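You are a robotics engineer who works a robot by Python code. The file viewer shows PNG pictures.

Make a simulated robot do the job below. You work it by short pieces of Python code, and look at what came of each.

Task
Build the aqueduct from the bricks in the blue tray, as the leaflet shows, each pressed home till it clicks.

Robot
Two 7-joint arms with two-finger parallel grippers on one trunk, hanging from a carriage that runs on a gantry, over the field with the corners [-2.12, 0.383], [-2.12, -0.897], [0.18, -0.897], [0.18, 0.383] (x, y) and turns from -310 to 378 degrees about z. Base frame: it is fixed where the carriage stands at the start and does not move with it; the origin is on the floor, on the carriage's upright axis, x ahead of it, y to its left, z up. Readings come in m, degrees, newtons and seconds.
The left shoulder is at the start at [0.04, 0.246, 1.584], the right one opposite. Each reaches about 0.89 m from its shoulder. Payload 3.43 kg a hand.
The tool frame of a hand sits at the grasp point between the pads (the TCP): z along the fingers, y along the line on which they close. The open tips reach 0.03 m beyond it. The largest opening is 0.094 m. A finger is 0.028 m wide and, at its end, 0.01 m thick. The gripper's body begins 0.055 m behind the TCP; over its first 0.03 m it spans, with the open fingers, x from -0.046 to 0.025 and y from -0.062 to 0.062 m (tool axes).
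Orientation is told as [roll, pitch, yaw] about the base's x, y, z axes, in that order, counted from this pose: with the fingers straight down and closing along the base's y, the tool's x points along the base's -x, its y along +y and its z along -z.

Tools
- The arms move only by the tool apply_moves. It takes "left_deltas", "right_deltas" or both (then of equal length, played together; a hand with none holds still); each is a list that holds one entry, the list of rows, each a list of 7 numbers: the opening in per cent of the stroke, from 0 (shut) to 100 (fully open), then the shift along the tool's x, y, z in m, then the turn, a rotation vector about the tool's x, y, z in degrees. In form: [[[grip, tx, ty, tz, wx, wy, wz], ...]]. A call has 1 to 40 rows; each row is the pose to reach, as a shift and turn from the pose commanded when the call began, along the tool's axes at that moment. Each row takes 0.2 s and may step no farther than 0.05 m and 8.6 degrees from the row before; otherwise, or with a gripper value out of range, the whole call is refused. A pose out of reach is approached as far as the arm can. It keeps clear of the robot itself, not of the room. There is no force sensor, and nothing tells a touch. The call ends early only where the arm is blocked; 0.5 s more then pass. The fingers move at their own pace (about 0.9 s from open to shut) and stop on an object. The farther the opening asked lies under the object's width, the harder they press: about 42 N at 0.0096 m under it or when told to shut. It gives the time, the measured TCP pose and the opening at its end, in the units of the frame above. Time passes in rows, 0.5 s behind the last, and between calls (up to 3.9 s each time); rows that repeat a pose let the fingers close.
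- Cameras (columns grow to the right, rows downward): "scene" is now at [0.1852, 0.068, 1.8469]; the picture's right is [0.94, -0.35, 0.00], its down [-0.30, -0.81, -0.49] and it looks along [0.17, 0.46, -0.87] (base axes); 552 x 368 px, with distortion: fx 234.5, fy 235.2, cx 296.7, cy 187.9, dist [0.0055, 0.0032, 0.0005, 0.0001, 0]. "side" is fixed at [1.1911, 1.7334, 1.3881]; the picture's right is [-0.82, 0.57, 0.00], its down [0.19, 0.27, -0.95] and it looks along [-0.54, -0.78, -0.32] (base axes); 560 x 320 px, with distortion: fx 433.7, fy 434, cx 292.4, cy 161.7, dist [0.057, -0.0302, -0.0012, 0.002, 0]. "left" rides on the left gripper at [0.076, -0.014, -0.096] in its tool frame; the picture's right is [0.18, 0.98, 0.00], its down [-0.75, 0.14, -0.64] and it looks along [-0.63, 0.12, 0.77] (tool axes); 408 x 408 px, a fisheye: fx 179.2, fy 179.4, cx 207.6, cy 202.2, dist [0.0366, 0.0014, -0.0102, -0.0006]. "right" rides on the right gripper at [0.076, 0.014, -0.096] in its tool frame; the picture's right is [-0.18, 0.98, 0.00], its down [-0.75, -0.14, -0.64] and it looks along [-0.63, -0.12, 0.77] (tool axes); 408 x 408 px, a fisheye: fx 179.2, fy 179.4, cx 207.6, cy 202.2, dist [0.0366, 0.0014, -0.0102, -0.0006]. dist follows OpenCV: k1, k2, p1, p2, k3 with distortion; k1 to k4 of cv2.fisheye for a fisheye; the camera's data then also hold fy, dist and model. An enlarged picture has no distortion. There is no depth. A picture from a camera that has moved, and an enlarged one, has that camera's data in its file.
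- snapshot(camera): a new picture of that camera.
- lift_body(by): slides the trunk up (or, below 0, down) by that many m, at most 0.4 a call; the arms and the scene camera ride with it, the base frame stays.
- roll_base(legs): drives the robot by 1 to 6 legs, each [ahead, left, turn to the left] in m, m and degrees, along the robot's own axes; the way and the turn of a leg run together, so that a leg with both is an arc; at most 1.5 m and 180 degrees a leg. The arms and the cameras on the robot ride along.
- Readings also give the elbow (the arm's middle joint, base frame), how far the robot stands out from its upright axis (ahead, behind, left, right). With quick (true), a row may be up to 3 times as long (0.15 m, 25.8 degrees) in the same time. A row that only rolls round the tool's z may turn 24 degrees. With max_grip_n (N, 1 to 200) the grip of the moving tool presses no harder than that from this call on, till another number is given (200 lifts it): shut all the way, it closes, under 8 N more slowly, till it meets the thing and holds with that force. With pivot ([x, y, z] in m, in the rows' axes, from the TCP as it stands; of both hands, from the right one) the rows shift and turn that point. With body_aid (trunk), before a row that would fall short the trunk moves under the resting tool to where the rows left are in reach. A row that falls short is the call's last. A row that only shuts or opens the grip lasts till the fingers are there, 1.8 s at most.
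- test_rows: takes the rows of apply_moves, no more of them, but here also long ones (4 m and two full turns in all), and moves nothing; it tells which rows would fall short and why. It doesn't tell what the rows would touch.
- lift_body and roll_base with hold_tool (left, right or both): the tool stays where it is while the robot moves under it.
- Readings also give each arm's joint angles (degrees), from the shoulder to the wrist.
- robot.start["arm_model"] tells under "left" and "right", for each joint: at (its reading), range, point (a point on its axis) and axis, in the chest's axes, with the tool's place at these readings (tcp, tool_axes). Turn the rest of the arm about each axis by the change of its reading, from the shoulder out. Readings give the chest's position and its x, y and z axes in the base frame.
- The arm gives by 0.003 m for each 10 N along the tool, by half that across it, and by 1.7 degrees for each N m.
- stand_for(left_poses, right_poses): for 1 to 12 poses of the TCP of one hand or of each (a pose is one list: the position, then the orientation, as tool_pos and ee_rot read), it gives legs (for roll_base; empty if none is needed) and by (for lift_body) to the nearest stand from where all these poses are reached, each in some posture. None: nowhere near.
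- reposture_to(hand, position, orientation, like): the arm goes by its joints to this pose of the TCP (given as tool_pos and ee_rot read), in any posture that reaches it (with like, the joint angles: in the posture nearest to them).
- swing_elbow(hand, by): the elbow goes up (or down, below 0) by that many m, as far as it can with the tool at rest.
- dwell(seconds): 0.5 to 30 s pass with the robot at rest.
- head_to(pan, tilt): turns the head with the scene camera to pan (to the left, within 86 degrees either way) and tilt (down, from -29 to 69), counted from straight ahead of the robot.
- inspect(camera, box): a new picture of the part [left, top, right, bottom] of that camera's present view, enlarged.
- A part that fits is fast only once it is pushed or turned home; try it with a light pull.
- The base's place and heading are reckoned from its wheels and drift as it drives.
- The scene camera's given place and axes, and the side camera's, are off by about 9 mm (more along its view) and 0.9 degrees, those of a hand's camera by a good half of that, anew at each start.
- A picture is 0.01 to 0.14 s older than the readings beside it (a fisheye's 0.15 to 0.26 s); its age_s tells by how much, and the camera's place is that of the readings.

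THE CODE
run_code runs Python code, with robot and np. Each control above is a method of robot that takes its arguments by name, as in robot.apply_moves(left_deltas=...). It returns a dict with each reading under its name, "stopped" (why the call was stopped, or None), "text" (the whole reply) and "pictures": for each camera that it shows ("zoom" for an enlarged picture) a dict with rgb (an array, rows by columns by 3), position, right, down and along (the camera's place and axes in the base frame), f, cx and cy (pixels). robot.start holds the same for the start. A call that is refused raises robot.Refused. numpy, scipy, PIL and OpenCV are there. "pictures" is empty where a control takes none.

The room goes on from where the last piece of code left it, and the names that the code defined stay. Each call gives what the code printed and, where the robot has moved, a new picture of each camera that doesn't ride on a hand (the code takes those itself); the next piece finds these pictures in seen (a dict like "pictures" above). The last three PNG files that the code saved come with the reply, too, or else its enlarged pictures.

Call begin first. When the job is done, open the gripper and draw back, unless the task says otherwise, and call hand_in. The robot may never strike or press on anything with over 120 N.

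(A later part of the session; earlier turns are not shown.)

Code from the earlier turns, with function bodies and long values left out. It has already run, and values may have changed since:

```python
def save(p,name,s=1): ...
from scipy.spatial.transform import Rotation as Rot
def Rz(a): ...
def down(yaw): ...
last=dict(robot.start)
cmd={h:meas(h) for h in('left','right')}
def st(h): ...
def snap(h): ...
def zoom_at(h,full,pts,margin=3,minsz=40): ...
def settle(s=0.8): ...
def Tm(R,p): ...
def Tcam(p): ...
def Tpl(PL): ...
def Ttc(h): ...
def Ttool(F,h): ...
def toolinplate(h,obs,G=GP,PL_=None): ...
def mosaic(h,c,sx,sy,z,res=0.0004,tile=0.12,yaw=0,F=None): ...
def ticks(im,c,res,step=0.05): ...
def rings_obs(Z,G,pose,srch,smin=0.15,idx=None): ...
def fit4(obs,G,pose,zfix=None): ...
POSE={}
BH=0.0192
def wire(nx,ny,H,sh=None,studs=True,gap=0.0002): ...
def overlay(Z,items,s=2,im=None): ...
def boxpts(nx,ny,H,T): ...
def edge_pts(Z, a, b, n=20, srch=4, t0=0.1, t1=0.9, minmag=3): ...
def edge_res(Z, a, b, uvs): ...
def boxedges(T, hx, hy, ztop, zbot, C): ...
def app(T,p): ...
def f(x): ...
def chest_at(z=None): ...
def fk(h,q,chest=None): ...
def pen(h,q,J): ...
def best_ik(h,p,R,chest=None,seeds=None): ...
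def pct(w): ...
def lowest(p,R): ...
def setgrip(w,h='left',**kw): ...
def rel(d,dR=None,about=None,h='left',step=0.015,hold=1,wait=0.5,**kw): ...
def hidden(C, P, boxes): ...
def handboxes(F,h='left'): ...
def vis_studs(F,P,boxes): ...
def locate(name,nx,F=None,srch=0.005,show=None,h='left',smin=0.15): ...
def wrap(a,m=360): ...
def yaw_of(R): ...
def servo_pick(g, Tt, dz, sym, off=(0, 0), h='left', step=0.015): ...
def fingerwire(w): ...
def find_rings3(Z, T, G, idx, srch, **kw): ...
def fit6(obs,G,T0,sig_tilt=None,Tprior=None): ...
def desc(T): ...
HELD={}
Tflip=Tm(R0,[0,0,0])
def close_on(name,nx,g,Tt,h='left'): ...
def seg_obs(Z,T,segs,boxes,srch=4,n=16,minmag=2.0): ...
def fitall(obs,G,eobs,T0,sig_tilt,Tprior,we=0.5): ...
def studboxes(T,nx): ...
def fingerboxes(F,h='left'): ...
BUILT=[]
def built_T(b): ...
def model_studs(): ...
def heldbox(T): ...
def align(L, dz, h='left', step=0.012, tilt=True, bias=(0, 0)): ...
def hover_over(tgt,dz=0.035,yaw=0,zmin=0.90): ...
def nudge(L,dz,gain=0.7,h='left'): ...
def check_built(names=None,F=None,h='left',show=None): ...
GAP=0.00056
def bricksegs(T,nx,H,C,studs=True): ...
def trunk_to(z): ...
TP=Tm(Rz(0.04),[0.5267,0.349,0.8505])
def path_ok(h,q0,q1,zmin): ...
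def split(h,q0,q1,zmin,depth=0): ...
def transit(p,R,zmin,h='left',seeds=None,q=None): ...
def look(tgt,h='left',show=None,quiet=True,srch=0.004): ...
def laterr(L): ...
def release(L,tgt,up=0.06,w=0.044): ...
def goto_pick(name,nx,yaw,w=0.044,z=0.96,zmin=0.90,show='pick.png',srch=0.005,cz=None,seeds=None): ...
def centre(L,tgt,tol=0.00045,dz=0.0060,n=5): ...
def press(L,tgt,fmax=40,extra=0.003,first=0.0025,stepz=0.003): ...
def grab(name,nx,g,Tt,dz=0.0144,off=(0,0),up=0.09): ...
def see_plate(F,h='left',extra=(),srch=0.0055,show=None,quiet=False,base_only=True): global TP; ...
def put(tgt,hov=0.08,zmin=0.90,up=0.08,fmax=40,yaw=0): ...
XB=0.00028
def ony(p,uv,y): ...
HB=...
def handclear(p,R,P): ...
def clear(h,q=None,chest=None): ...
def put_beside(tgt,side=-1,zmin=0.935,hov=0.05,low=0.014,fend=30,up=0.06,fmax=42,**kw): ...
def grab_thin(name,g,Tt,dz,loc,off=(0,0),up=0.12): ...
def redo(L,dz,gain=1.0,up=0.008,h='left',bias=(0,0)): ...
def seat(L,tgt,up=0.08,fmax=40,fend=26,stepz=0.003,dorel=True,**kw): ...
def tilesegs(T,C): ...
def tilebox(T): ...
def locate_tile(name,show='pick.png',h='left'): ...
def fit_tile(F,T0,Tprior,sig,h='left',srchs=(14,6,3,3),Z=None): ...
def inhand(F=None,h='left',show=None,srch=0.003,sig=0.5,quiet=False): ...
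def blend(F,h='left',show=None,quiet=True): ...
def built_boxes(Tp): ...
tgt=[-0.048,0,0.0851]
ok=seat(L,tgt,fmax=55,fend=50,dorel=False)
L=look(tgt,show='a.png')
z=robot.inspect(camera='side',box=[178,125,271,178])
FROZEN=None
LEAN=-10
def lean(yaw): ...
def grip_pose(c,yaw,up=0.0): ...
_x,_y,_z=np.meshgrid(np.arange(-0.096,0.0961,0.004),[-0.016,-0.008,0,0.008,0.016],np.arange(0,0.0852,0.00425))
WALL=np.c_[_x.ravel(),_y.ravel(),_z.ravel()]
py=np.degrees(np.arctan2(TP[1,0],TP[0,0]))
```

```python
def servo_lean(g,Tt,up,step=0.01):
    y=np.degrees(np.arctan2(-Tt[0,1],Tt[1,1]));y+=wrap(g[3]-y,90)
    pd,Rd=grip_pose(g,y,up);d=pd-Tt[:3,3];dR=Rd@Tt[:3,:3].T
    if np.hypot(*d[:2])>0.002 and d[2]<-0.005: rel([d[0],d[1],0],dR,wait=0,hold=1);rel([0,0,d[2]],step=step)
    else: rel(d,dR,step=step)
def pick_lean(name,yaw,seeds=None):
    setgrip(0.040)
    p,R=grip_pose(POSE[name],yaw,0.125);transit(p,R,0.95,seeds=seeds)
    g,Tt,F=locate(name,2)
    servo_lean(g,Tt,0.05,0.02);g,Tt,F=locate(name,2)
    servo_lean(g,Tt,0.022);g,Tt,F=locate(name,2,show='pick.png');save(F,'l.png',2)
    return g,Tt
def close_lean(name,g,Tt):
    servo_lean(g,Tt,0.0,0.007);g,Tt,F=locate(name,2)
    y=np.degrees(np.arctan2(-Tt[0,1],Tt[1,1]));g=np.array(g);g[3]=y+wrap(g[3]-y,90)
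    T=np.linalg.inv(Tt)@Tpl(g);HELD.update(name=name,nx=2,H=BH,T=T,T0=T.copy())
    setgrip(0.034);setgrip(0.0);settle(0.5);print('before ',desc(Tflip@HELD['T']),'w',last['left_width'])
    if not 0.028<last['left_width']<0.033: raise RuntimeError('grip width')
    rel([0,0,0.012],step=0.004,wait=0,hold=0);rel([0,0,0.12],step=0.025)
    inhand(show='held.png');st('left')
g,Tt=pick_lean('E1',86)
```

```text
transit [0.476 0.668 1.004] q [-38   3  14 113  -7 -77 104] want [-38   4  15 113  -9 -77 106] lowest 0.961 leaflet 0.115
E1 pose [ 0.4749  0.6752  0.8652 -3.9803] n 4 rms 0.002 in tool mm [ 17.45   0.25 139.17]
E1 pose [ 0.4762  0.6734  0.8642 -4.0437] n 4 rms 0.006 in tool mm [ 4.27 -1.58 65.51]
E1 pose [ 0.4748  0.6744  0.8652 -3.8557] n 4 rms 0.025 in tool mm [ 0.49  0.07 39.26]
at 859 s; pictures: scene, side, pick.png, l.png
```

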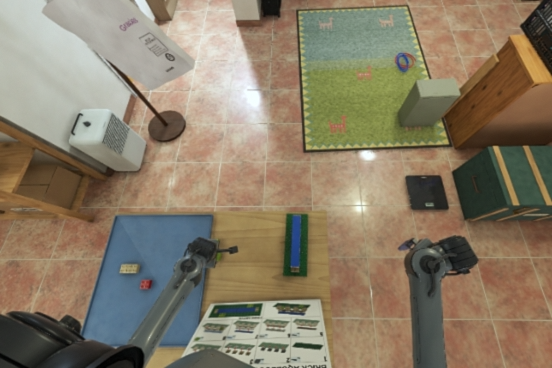

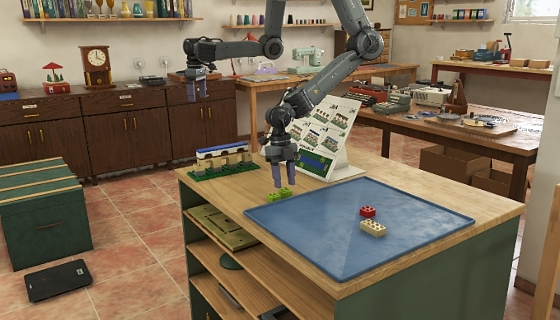

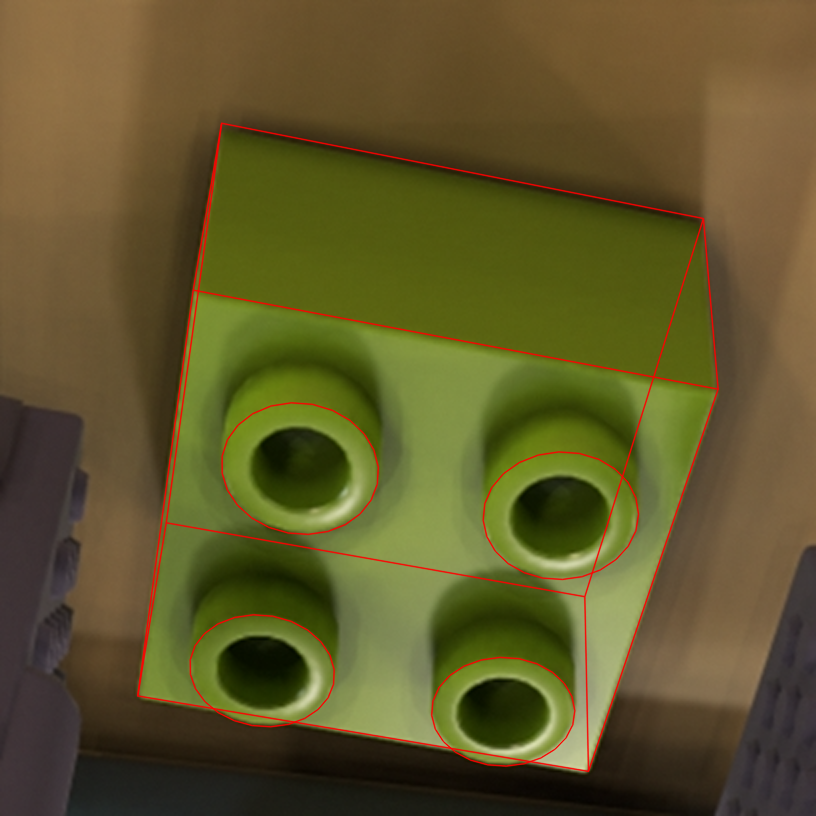

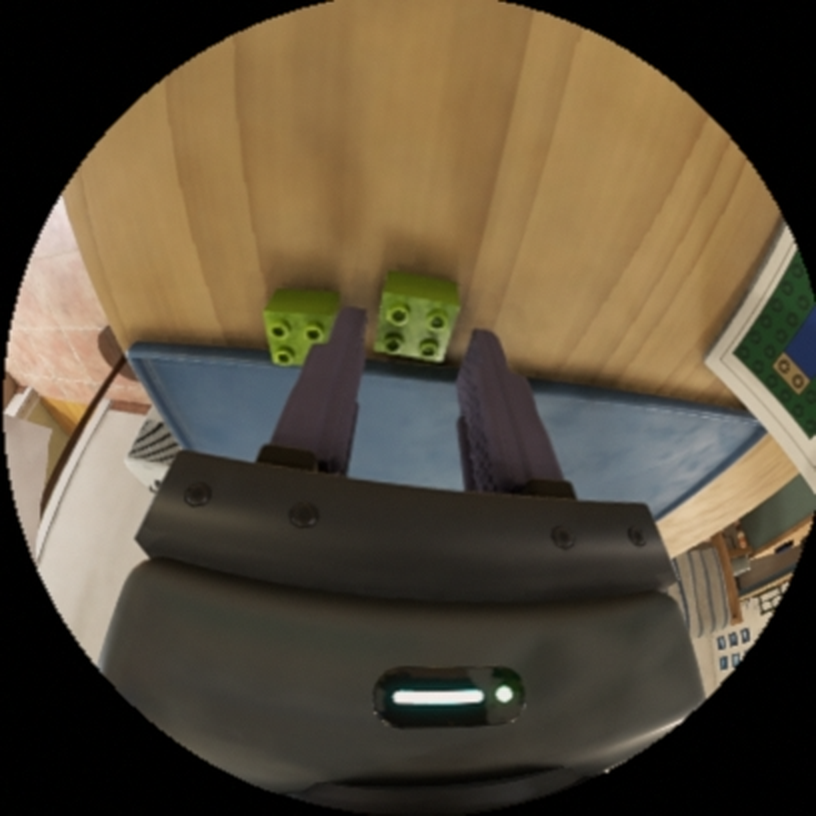

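```python
def close_lean(name,g,Tt):
    servo_lean(g,Tt,-0.001,0.007);g,Tt,F=locate(name,2)
    y=np.degrees(np.arctan2(-Tt[0,1],Tt[1,1]));g=np.array(g);g[3]=y+wrap(g[3]-y,90)
    T=np.linalg.inv(Tt)@Tpl(g);HELD.update(name=name,nx=2,H=BH,T=T,T0=T.copy())
    setgrip(0.034);setgrip(0.0);settle(0.5);print('before ',desc(Tflip@HELD['T']),'w',last['left_width'])
    if not 0.028<last['left_width']<0.033: raise RuntimeError('grip width')
    rel([0,0,0.012],step=0.004,wait=0,hold=0);rel([0,0,0.125],step=0.025)
    inhand(show='held.png');st('left')
close_lean('E1',g,Tt)
tgt=[-0.064,-0.032,0.0192]
TP=Tm(Rz(np.degrees(np.arctan2(TP[1,0],TP[0,0]))),TP[:3,3])
Tb=TP@Tm(Rz(90),np.array(tgt)+[0,-0.012,0.125]);Tt=Tb@np.linalg.inv(HELD['T'])
transit(Tt[:3,3],Tt[:3,:3],0.962)
L=look(tgt,show='a.png',quiet=False)
```

```text
E1 pose [ 0.4761  0.675   0.8636 -4.0643] n 4 rms 0.021 in tool mm [-4.34  1.53 16.84]
before  mm [  4.34   1.53 -16.84] deg [-0.46  9.95 -0.49] w 0.0304
in hand mm [  5.61   0.36 -17.34] deg [-0.42 10.13  0.09] rings [0.05 0.03 0.04 0.03] edges [-0.09, 0.16, -0.01] w 0.0304
left pos [0.4768 0.667  1.0157] rpy [  0.4 -10.4  86.3] err mm [-0.2  0.1  0.2] w 0.0304 q [-38.4, 3.0, 14.3, 115.1, -5.0, -79.8, 102.0] elb [0.1334, 0.6865, 1.3081]
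transit [0.492 0.417 1.018] q [-20   8 -24 107  12 -86 122] want [-19   8 -24 107  14 -86 121] lowest 0.974 leaflet 0.116
transit [0.461 0.296 1.011] q [  3   5 -55  88  28 -96 135] want [  3   5 -55  88  29 -96 134] lowest 0.973 leaflet 0.118
in hand mm [  5.41   0.34 -17.09] deg [-0.4  10.07  0.14] rings [0.04 0.07 0.02 0.01] edges [-0.05, 0.18, -0.01] w 0.0304
plate mm [526.2  346.6  850.37] deg [ 0.22 -0.18 -1.8 ] n 37 / 37 rms 0.050
brick-seat mm [ -0.33 -13.17 125.52] deg [-0.27  0.08  0.03] | hand [  5.4   0.3 -17.1] | give [-0.1 -0.2  0.5] | plate [526.2 346.6 850.4] -1.8
at 869 s; pictures: scene, side, held.png, a.png, p_a.png
```

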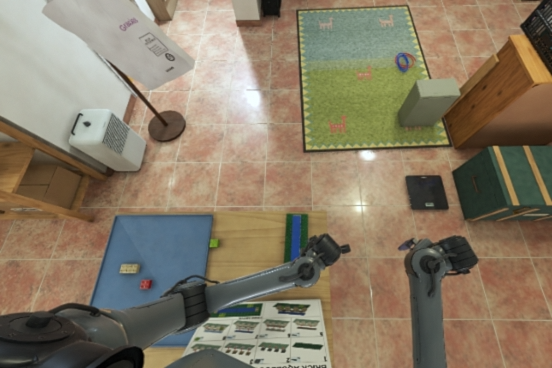

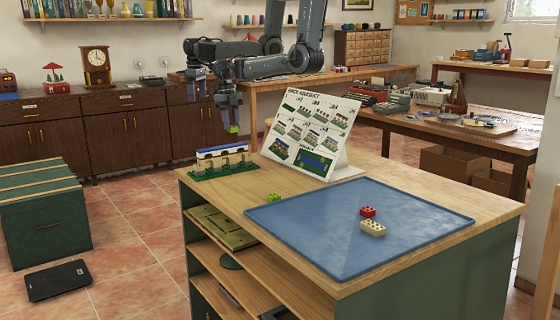

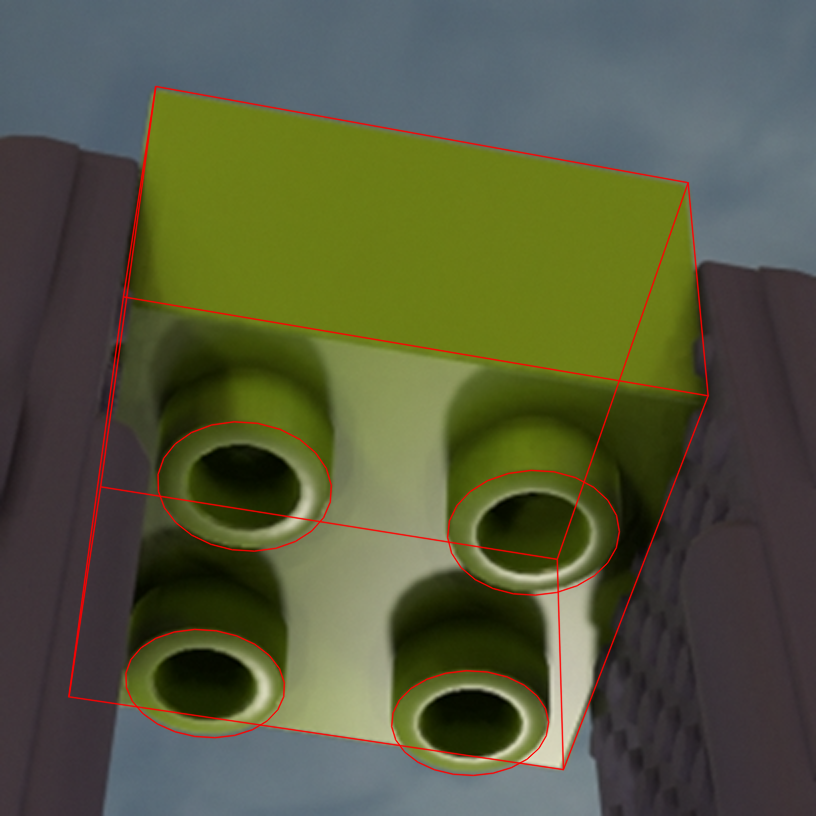

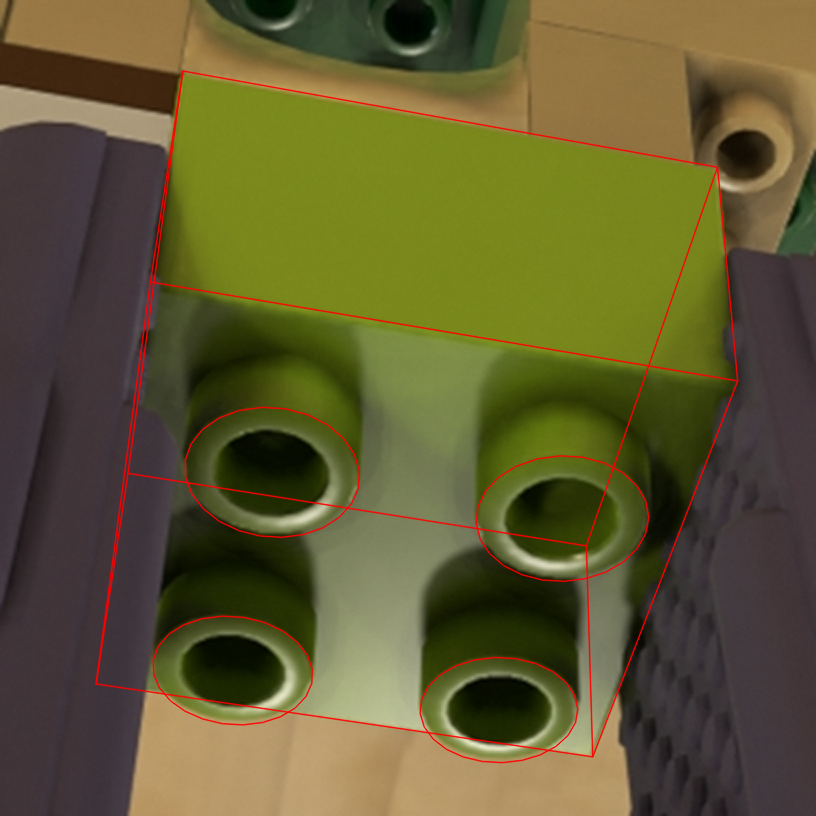

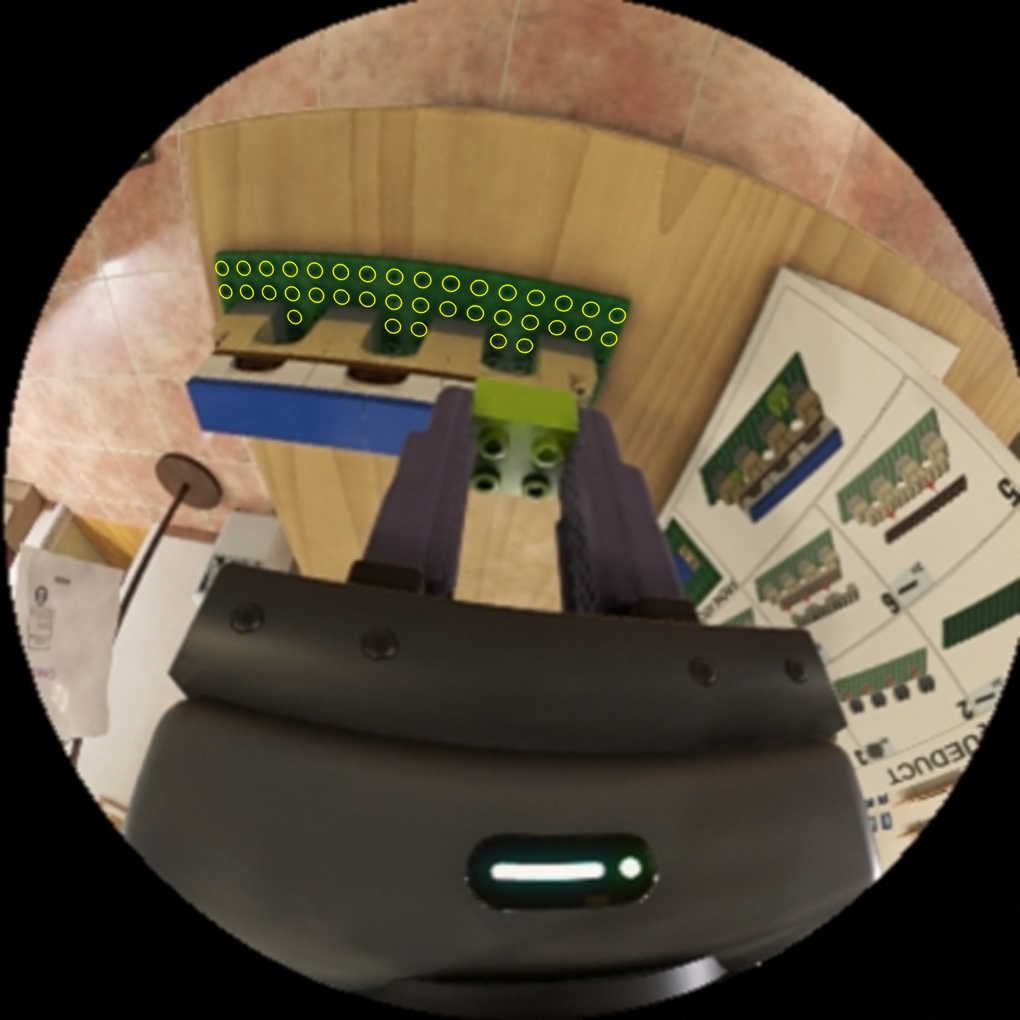

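```python
for dz,b in((0.07,0.010),(0.035,0.006),(0.016,0.003)):
    align(L,dz,bias=(0,-b),step=0.012);L=look(tgt,quiet=False)
    print('   ',last['left_joint angles'],handclear(L['Tt'][:3,3],L['Tt'][:3,:3],app(TP,WALL)))
L=look(tgt,show='a.png')
z=robot.inspect(camera='side',box=[178,115,271,168]);save(z['pictures']['zoom'],'z1.png',2)
```

```text
in hand mm [  5.28   0.32 -16.93] deg [-0.39 10.12  0.16] rings [0.05 0.05 0.02 0.01] edges [-0.1, 0.2, -0.01] w 0.0304
plate mm [526.04 347.42 851.38] deg [ 0.01 -0.15 -1.87] n 35 / 35 rms 0.046
brick-seat mm [ 0.02 -9.86 70.16] deg [0.29 0.21 0.08] | hand [  5.3   0.3 -16.9] | give [0.1 0.7 1.8] | plate [526.  347.4 851.4] -1.87
    [1.2, 1.2, -50.8, 77.1, 26.5, -86.5, 132.8] {'body': 0.08, 'neck': 0.13, 'cam': 0.126, 'fing': 0.014, 'fing2': 0.028}
in hand mm [  5.41   0.38 -17.28] deg [-0.39 10.02  0.21] rings [0.04 0.09 0.08 0.13] edges [-0.21, 0.22, -0.02] w 0.0304
plate mm [526.82 346.73 850.6 ] deg [-0.03 -0.06 -1.86] n 27 / 28 rms 0.093
brick-seat mm [-0.16 -6.05 34.65] deg [ 0.06 -0.25  0.14] | hand [  5.4   0.4 -17.3] | give [0.  0.5 2. ] | plate [526.8 346.7 850.6] -1.86
    [0.5, -1.3, -47.7, 69.6, 24.9, -79.2, 132.1] {'body': 0.045, 'neck': 0.095, 'cam': 0.098, 'fing': 0.011, 'fing2': 0.013}
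in hand mm [  5.44   0.49 -17.38] deg [-0.33  9.95  0.43] rings [0.09 0.12 0.06] edges [-0.29, 0.24, -0.01] w 0.0304
plate mm [524.88 347.06 851.9 ] deg [-0.06 -0.1  -1.81] n 24 / 24 rms 0.089
brick-seat mm [-1.32 -3.01 16.63] deg [0.17 0.3  0.34] | hand [  5.4   0.5 -17.4] | give [-2.1  0.6  2.9] | plate [524.9 347.1 851.9] -1.81
    [0.5, -2.9, -45.4, 65.3, 23.5, -76.0, 131.6] {'body': 0.027, 'neck': 0.077, 'cam': 0.085, 'fing': 0.008, 'fing2': 0.01}
brick-seat mm [-1.37 -2.93 16.57] deg [0.19 0.27 0.33] | hand [  5.4   0.5 -17.4] | give [-2.1  0.6  2.9] | plate [524.9 347.  851.9] -1.8
at 874 s; pictures: scene, side, a.png, p_a.png, z1.png
```

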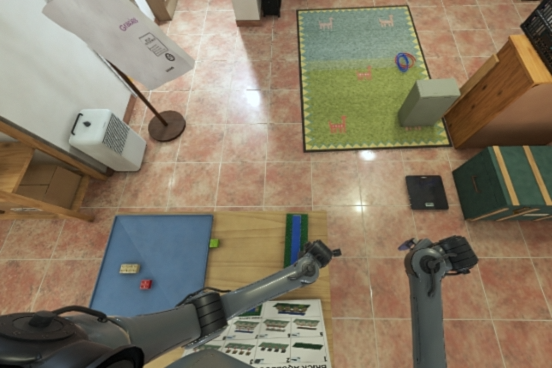

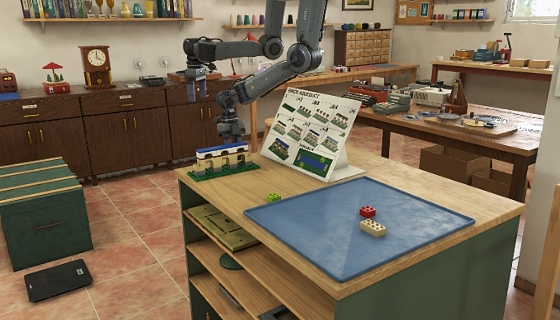

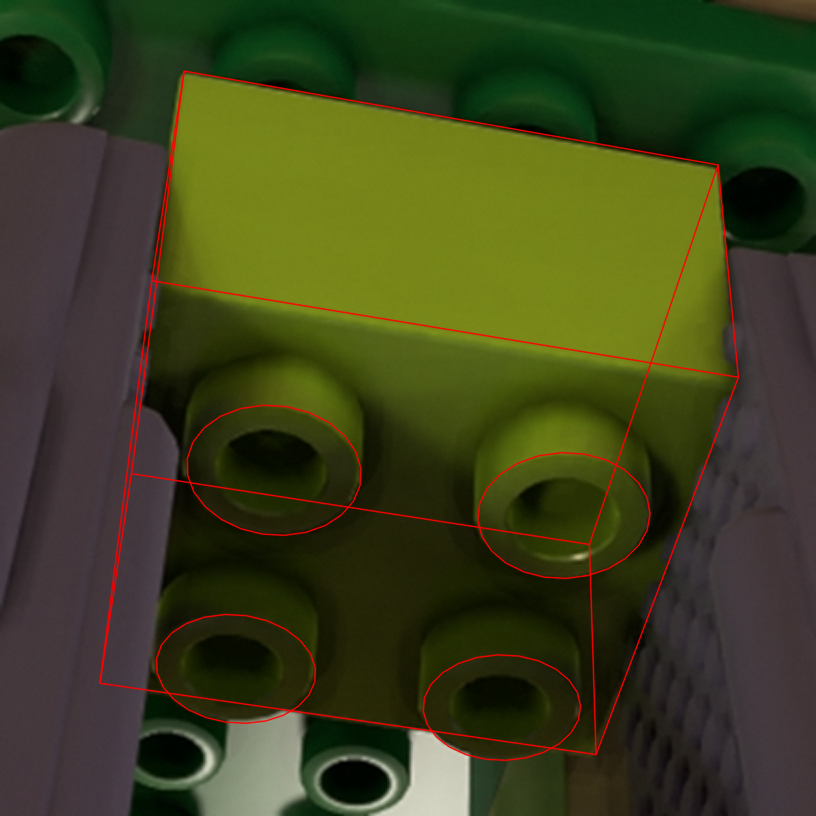

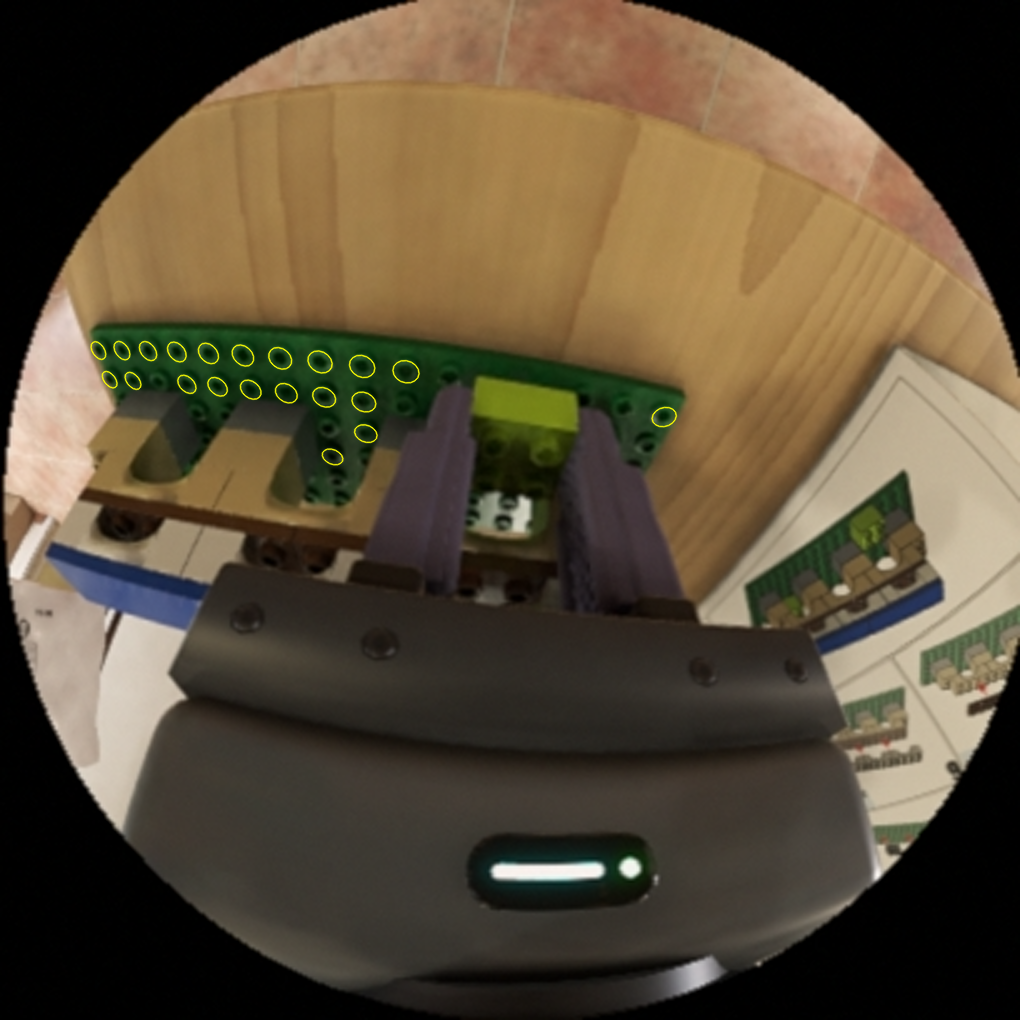

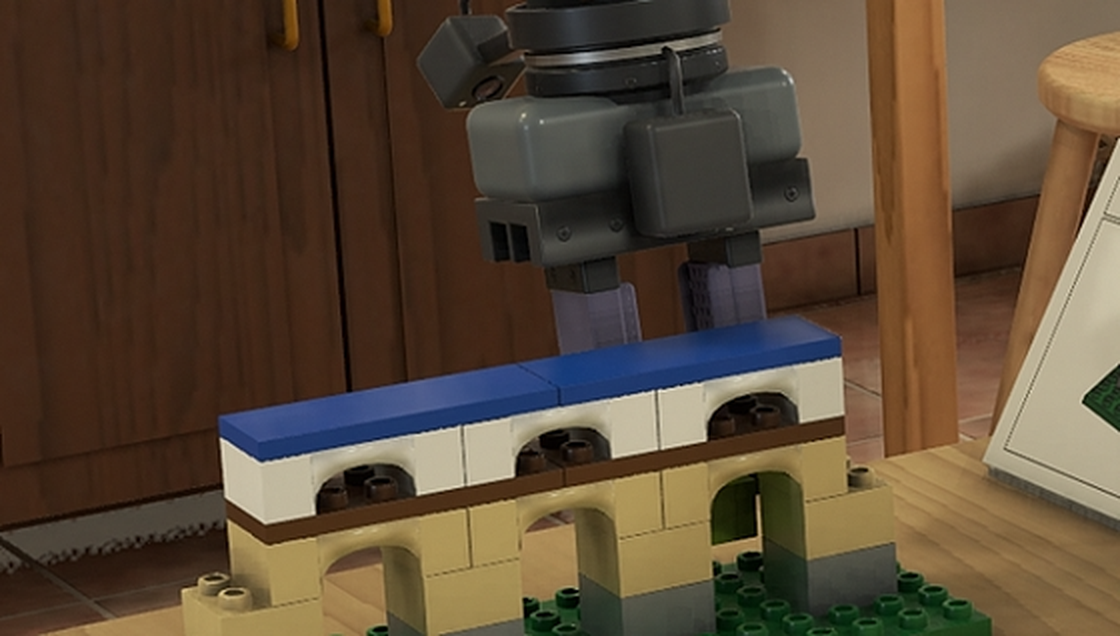

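```python
def blend(F,h='left',show=None,quiet=True):
    if FROZEN is not None:
        HELD['T']=FROZEN.copy();T=Ttool(F,h)@FROZEN
        if show:
            Z=zoom_at(h,F,boxpts(2,2,BH,T),margin=8);save(overlay(Z,[(wire(2,2,BH,gap=GAP),T,(255,0,0))],2),show)
        return T
    T=inhand(F,h,show=show,quiet=quiet,srch=0.003)[0].copy()
    T[:3,3]+=Ttool(F,h)[:3,0]*XB
    return T
FROZEN=Tflip@Tm(Rot.from_euler('xyz',[-0.39,10.08,0.15],degrees=True).as_matrix(),[0.0051,0.00032,-0.0169])
SIDE=[0,-0.6,0]
L=look(tgt)
ok=seat(L,tgt,fmax=36,fend=27,dorel=False);print(ok);SIDE=0
L=look(tgt,show='a.png');print(last['left_joint angles'],handclear(L['Tt'][:3,3],L['Tt'][:3,:3],app(TP,WALL)))
```

```text
brick-seat mm [-1.19 -3.06 17.03] deg [0.01 0.26 0.05] | hand [  5.1   0.3 -16.9] | give [-2.1  0.6  2.9] | plate [524.9 347.  852. ] -1.8
brick-seat mm [2.04 0.14 6.96] deg [-0.02  0.24  0.05] | hand [  5.1   0.3 -16.9] | give [0.6 1.3 2.3] | plate [525.5 347.1 851.8] -1.74
brick-seat mm [1.41 0.13 7.14] deg [0.08 0.23 0.06] | hand [  5.1   0.3 -16.9] | give [1.3 0.8 0.8] | plate [525.8 345.6 849.7] -1.85
brick-seat mm [ 0.92 -1.22  4.01] deg [0.12 0.09 0.04] | hand [  5.1   0.3 -16.9] | give [ 1.3 -0.7  3.5] | plate [525.9 345.8 851.4] -1.81
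   not in the lead-in
brick-seat mm [-0.   -0.48  3.9 ] deg [0.19 0.21 0.14] | hand [  5.1   0.3 -16.9] | give [1.  0.3 2.5] | plate [526.8 346.5 850.6] -1.91
brick-seat mm [-0.05 -0.56  3.88] deg [ 0.44  0.15 -0.2 ] | hand [  5.1   0.3 -16.9] | give [0.2 0.1 5.5] | plate [525.2 346.2 850.6] -1.82
brick-seat mm [-0.07 -0.63  3.77] deg [ 0.6   0.1  -0.13] | hand [  5.1   0.3 -16.9] | give [ 0.9 -0.5  8.8] | plate [526.5 345.7 851.5] -1.75
brick-seat mm [ 0.02 -0.88  3.52] deg [ 0.92  0.16 -0.05] | hand [  5.1   0.3 -16.9] | give [ 0.8 -0.5 11.2] | plate [526.2 345.7 850.3] -1.76
   not home at 34 N
brick-seat mm [-0.06  0.66  2.92] deg [-0.69  0.02 -0.3 ] | hand [  5.1   0.3 -16.9] | give [1.4 0.1 1.3] | plate [526.4 346.  850.1] -1.72
   not in the lead-in
brick-seat mm [-0.01  0.5   2.93] deg [-0.23  0.13 -0.22] | hand [  5.1   0.3 -16.9] | give [ 1.  -0.3  1.7] | plate [526.  345.  850.6] -1.83
brick-seat mm [-0.    0.39  2.37] deg [-0.07  0.22 -0.14] | hand [  5.1   0.3 -16.9] | give [-0.5  0.7  4.5] | plate [524.8 345.7 850.6] -1.89
brick-seat mm [ 0.07  0.44 -0.4 ] deg [-0.16  0.21 -0.14] | hand [  5.1   0.3 -16.9] | give [ 0.3 -0.6  4.6] | plate [525.8 345.  850.7] -1.87
brick-seat mm [ 0.1   0.33 -0.42] deg [ 0.03  0.23 -0.14] | hand [  5.1   0.3 -16.9] | give [ 0.6 -0.6  9.5] | plate [526.3 345.4 851.1] -1.84
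home, pressed with about 27 N
True
brick-seat mm [ 0.05  0.37 -0.44] deg [ 0.01  0.21 -0.13] | hand [  5.1   0.3 -16.9] | give [ 0.6 -0.6  9.5] | plate [526.4 345.3 851.1] -1.86
[1.2, -4.5, -43.7, 60.3, 22.2, -72.3, 131.6] {'body': 0.009, 'neck': 0.059, 'cam': 0.074, 'fing': 0.004, 'fing2': 0.007}
at 898 s; pictures: scene, side, a.png, p_a.png
```

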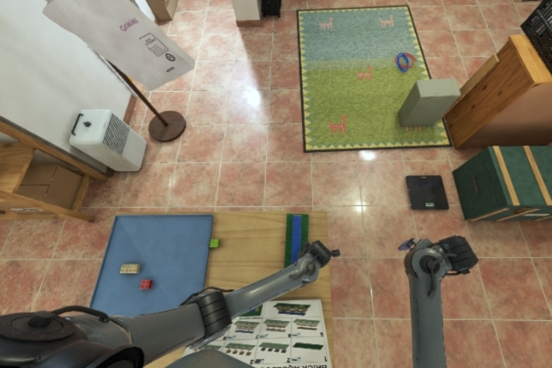

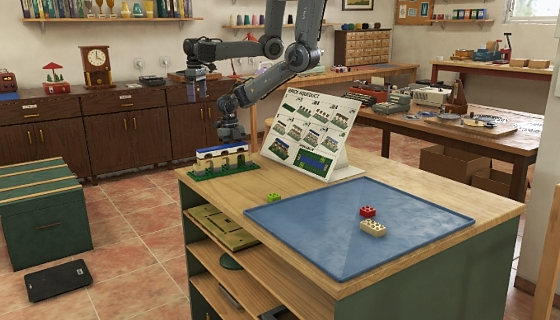

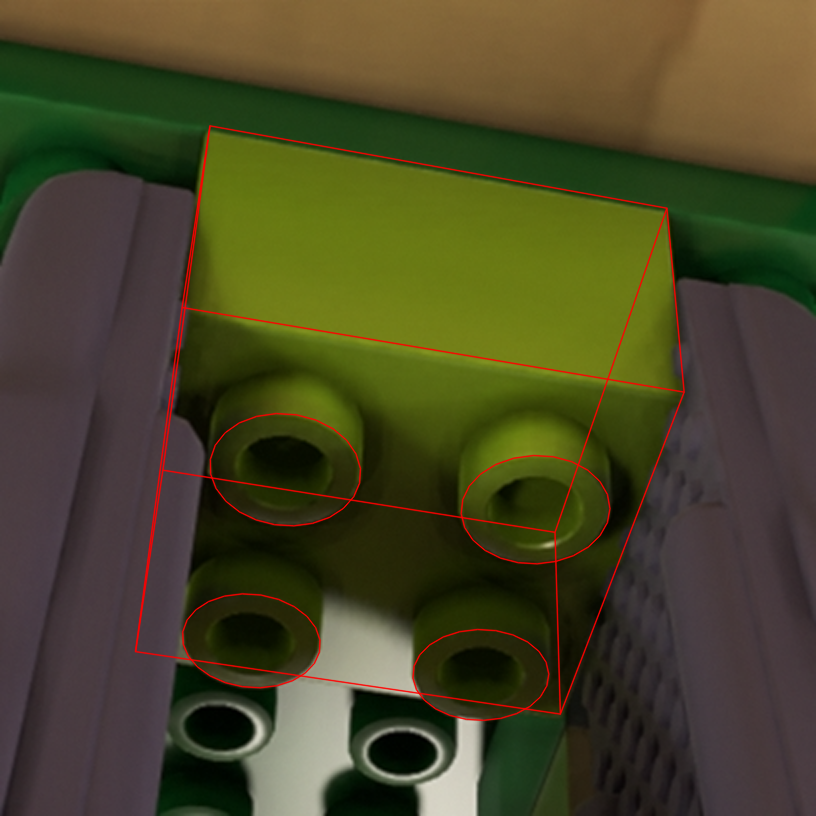

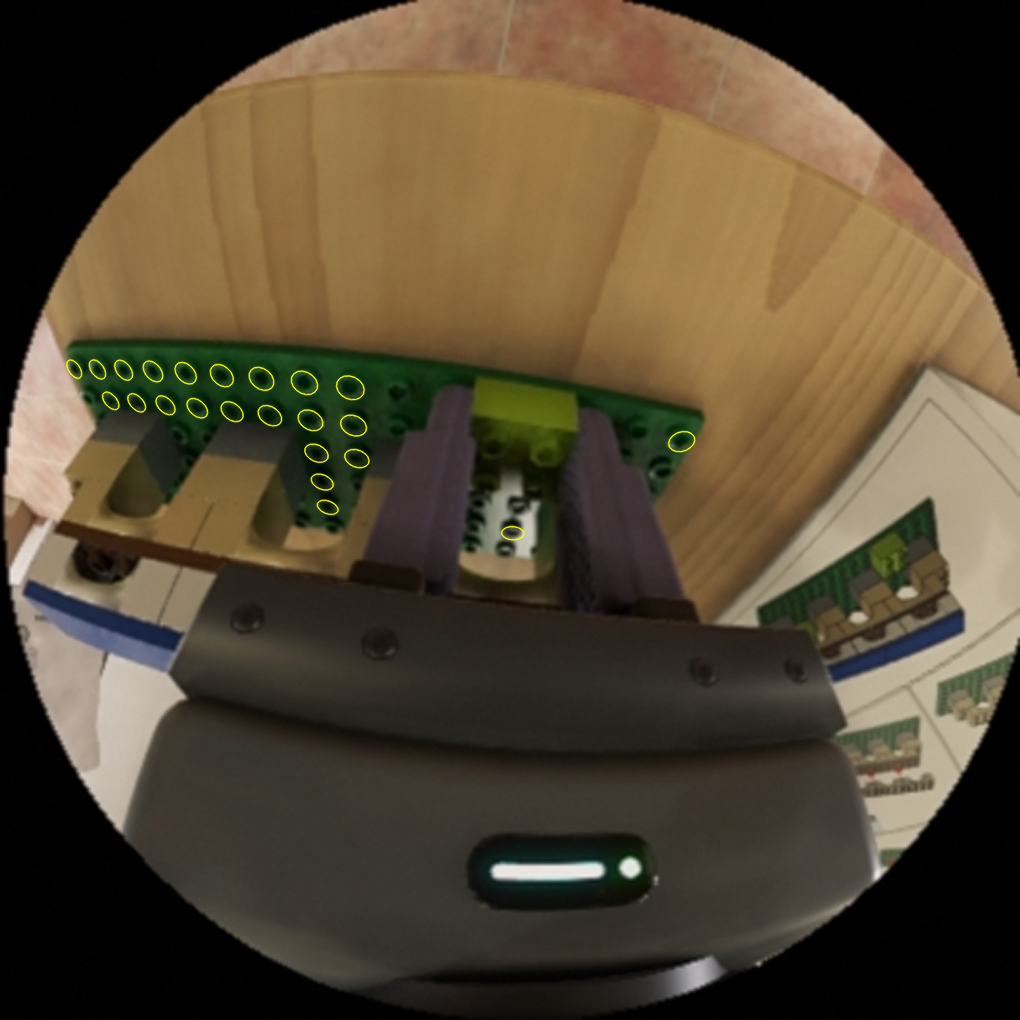

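```python
def release_lean(L,tgt,s):
    global FROZEN
    rel([0,0,L['E'][2,3]-(cmd['left'][0][2]-Z0)-0.0004],step=0.003)
    setgrip(0.042);settle(0.5);FROZEN=None
    BUILT.append(dict(name=HELD['name'],nx=2,x=tgt[0],y=tgt[1],z=tgt[2],H=BH))
    rel([0,s*0.006,0.022],step=0.006);rel([0,s*0.012,0.03],step=0.015)
    check_built([HELD['name']],show='done.png')
    rel([0,0,0.08],step=0.025);F=snap('left');check_built([HELD['name']],F=F);save(F,'l.png',2);st('left')
release_lean(L,tgt,-1)
```

```text
plate mm [525.13 345.68 850.8 ] deg [-0.05 -0.01 -1.93] n 31 / 31 rms 0.066
   E1 off seat mm [-0.02 -0.2   0.42] deg [-0.    0.   -0.12] n 4 e 0.02 in tool [ 13.52   0.87 -70.39]
plate mm [526.15 345.19 849.7 ] deg [-0.18 -0.06 -1.91] n 34 / 35 rms 0.055
   E1 off seat mm [ 0.03  0.03 -0.08] deg [-0.    0.   -0.09] n 4 e 0.02 in tool [   1.55   -1.43 -149.09]
left pos [0.4593 0.2903 1.0162] rpy [ 0.5 -9.9 87.8] err mm [-1.3 -0.   0.8] w 0.0424 q [4.0, 4.8, -57.0, 88.0, 33.0, -96.9, 131.4] elb [0.3358, 0.5861, 1.2481]
at 906 s; pictures: scene, side, done.png, l.png
```

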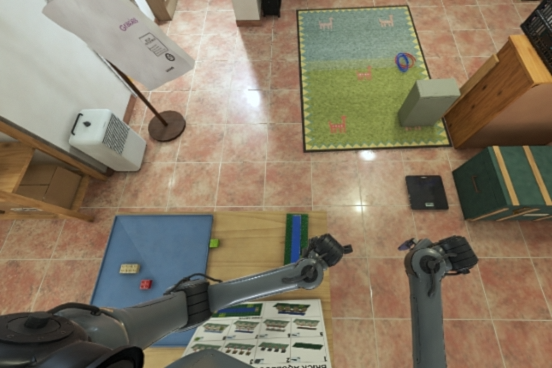

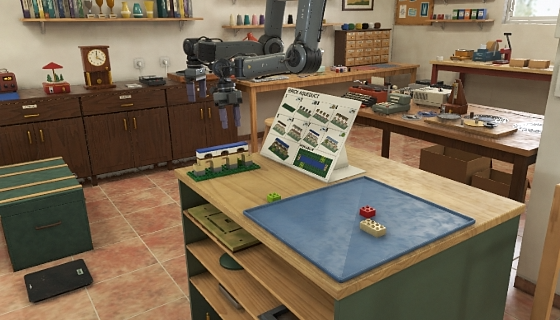

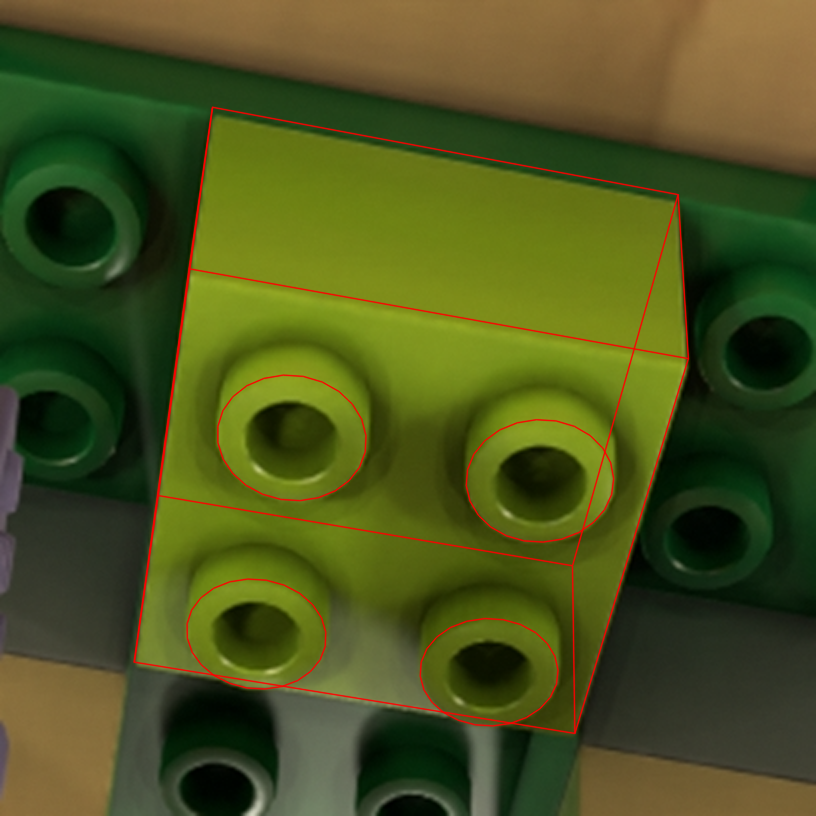

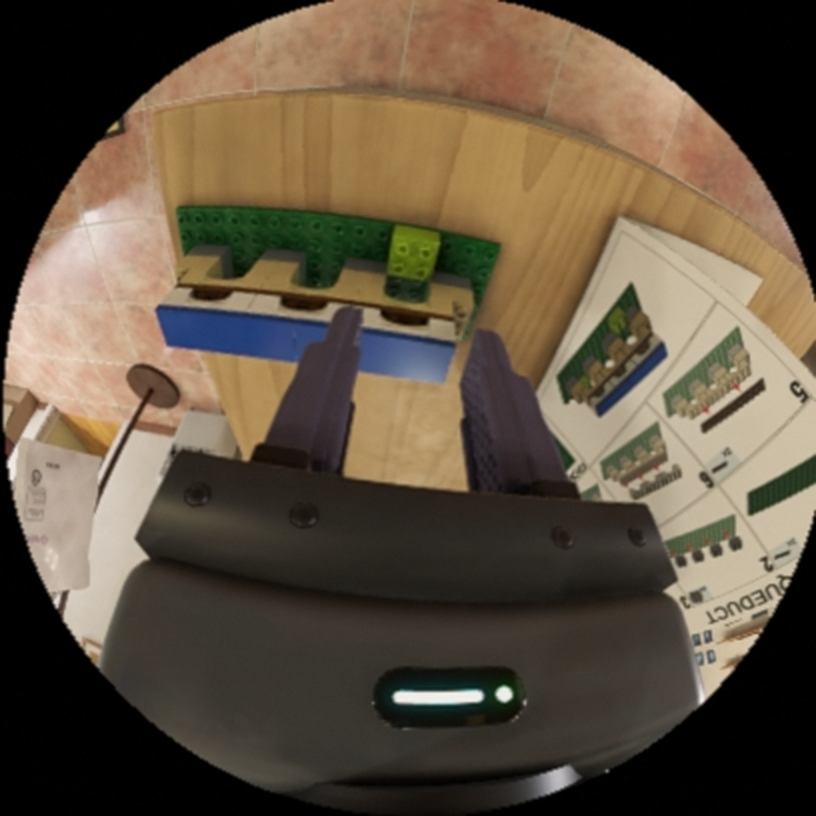

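```python
g,Tt=pick_lean('E2',90.5)
c=[0.53,0.70];F=snap('left');im,tl,_=mosaic('left',c,0.10,0.07,0.852,res=0.0002,tile=0.1,F=F);save(ticks(im,c,0.0002,0.02),'m1.png')
```

```text
transit [0.528 0.681 1.004] q [-29   2  20 107 -13 -82 106] want [-29   3  21 107 -14 -81 108] lowest 0.958 leaflet 0.114
E2 pose [0.5281 0.6865 0.8633 0.4118] n 4 rms 0.002 in tool mm [ 17.52  -0.92 139.68]
E2 pose [0.5276 0.6865 0.8642 0.4185] n 4 rms 0.018 in tool mm [ 5.63  1.35 65.49]
E2 pose [0.5268 0.6876 0.8631 0.5319] n 4 rms 0.019 in tool mm [-0.17  0.5  39.47]
at 913 s; pictures: scene, side, pick.png, l.png, m1.png
```

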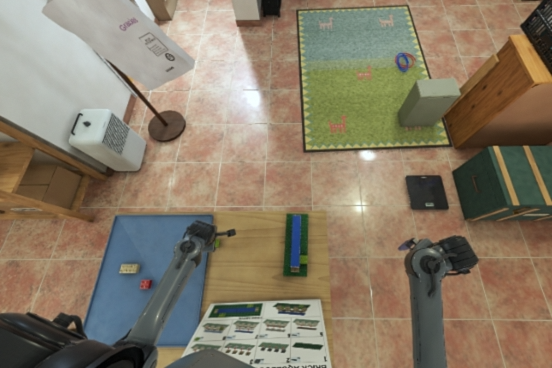

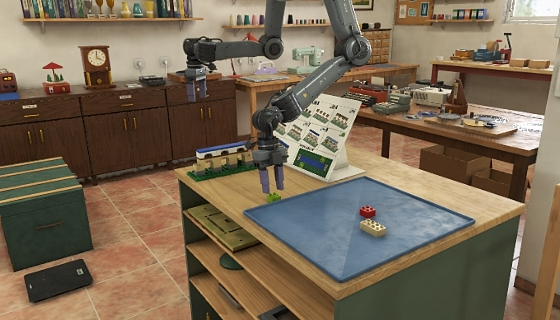

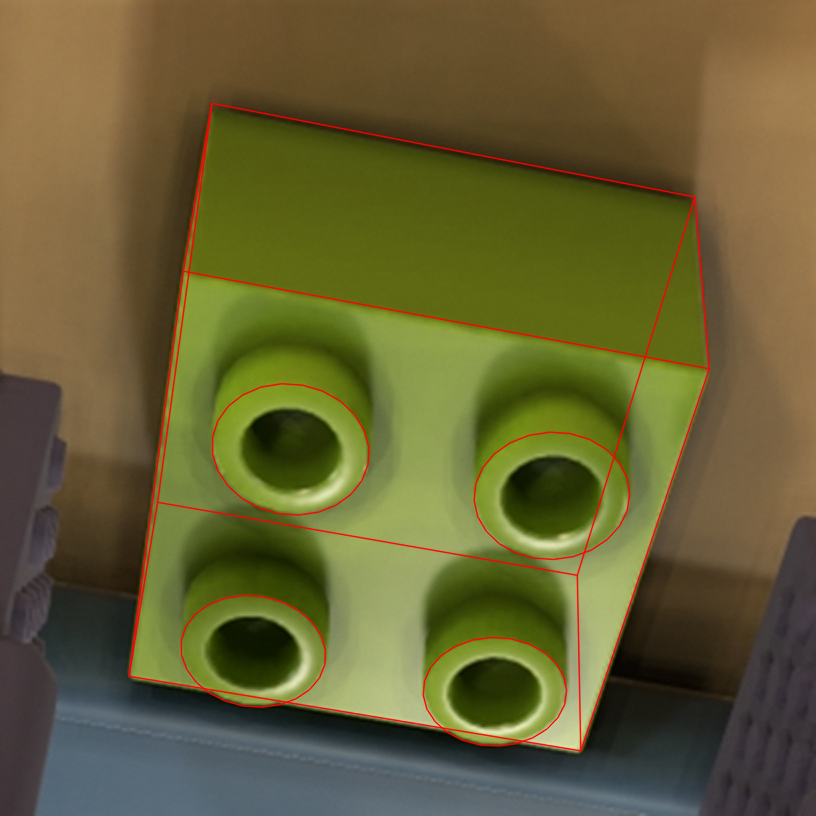

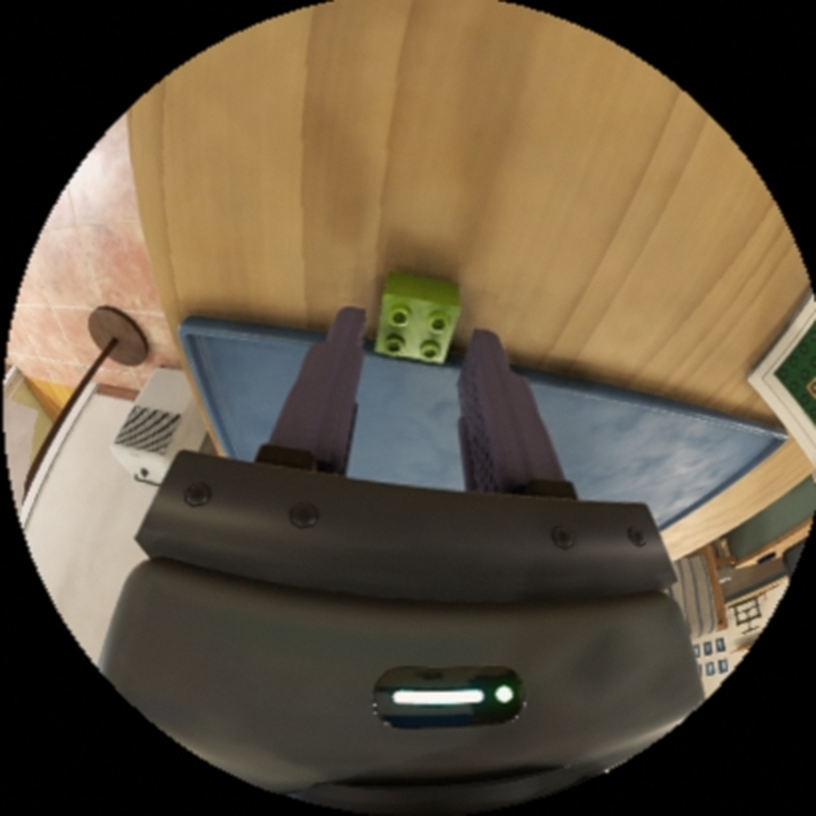

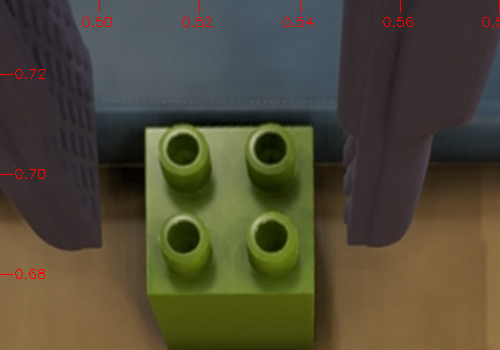

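```python
close_lean('E2',g,Tt)
Ts=[HELD['T'].copy()]
tgt=[0.064,0.032,0.0192]
TP=Tm(Rz(np.degrees(np.arctan2(TP[1,0],TP[0,0]))),TP[:3,3])
transit([0.58,0.52,1.015],down(0),0.96)
Tb=TP@Tm(Rz(-90),np.array(tgt)+[0,0.015,0.12]);Tt=Tb@np.linalg.inv(HELD['T'])
transit(Tt[:3,3],Tt[:3,:3],0.96)
L=look(tgt,show='a.png',quiet=False);Ts.append(HELD['T'].copy())
align(L,0.07,bias=(0,0.010),step=0.012);L=look(tgt,quiet=False);Ts.append(HELD['T'].copy())
print(last['left_joint angles'])
```

```text
E2 pose [0.5287 0.6888 0.8627 0.4334] n 4 rms 0.024 in tool mm [-4.7  -0.19 15.73]
before  mm [  4.7   -0.19 -15.73] deg [ 0.09  9.99 -0.22] w 0.0303
in hand mm [  4.82   0.35 -15.9 ] deg [ 0.1  10.01  0.66] rings [0.07 0.09 0.05 0.02] edges [-0.13, 0.15, -0.01] w 0.0303
left pos [0.5264 0.6828 1.0142] rpy [  0.3 -10.   90.6] err mm [ 0.3  2.8 -1.9] w 0.0303 q [-28.9, 1.3, 20.9, 109.5, -8.6, -83.3, 101.5] elb [0.1731, 0.6613, 1.2792]
transit [0.58  0.52  1.015] q [-16  -2   8 103 -14 -86  26] want [-17  -2   5 103   1 -87  14] lowest 0.973 leaflet 0.110
transit [0.592 0.398 1.004] q [ -3   3  -1  88 -58 -76 -14] want [ -3   3  -1  88 -58 -75 -13] lowest 0.965 leaflet 0.113
in hand mm [  4.71   0.35 -15.85] deg [0.12 9.89 0.65] rings [0.1  0.13 0.07 0.02] edges [-0.12, 0.21, -0.01] w 0.0303
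plate mm [527.1  346.9  849.34] deg [ 0.17 -0.03 -1.96] n 37 / 37 rms 0.038
brick-seat mm [ -0.35  14.46 119.25] deg [-0.08 -0.1   0.03] | hand [  4.7   0.4 -15.8] | give [ 0.6  0.9 -0.5] | plate [527.1 346.9 849.3] -1.96
in hand mm [  4.7    0.35 -15.83] deg [0.1  9.93 0.67] rings [0.11 0.12 0.07 0.01] edges [-0.26, 0.21, -0.01] w 0.0303
plate mm [525.94 347.72 851.14] deg [ 0.17  0.08 -1.91] n 35 / 35 rms 0.048
brick-seat mm [ 0.34 10.6  69.45] deg [ 0.04 -0.13  0.09] | hand [  4.7   0.3 -15.8] | give [ 0.7  2.8 -0.5] | plate [525.9 347.7 851.1] -1.91
[-0.4, 8.9, -11.4, 79.2, -44.7, -65.3, -17.3]
at 927 s; pictures: scene, side, held.png, a.png, p_a.png
```

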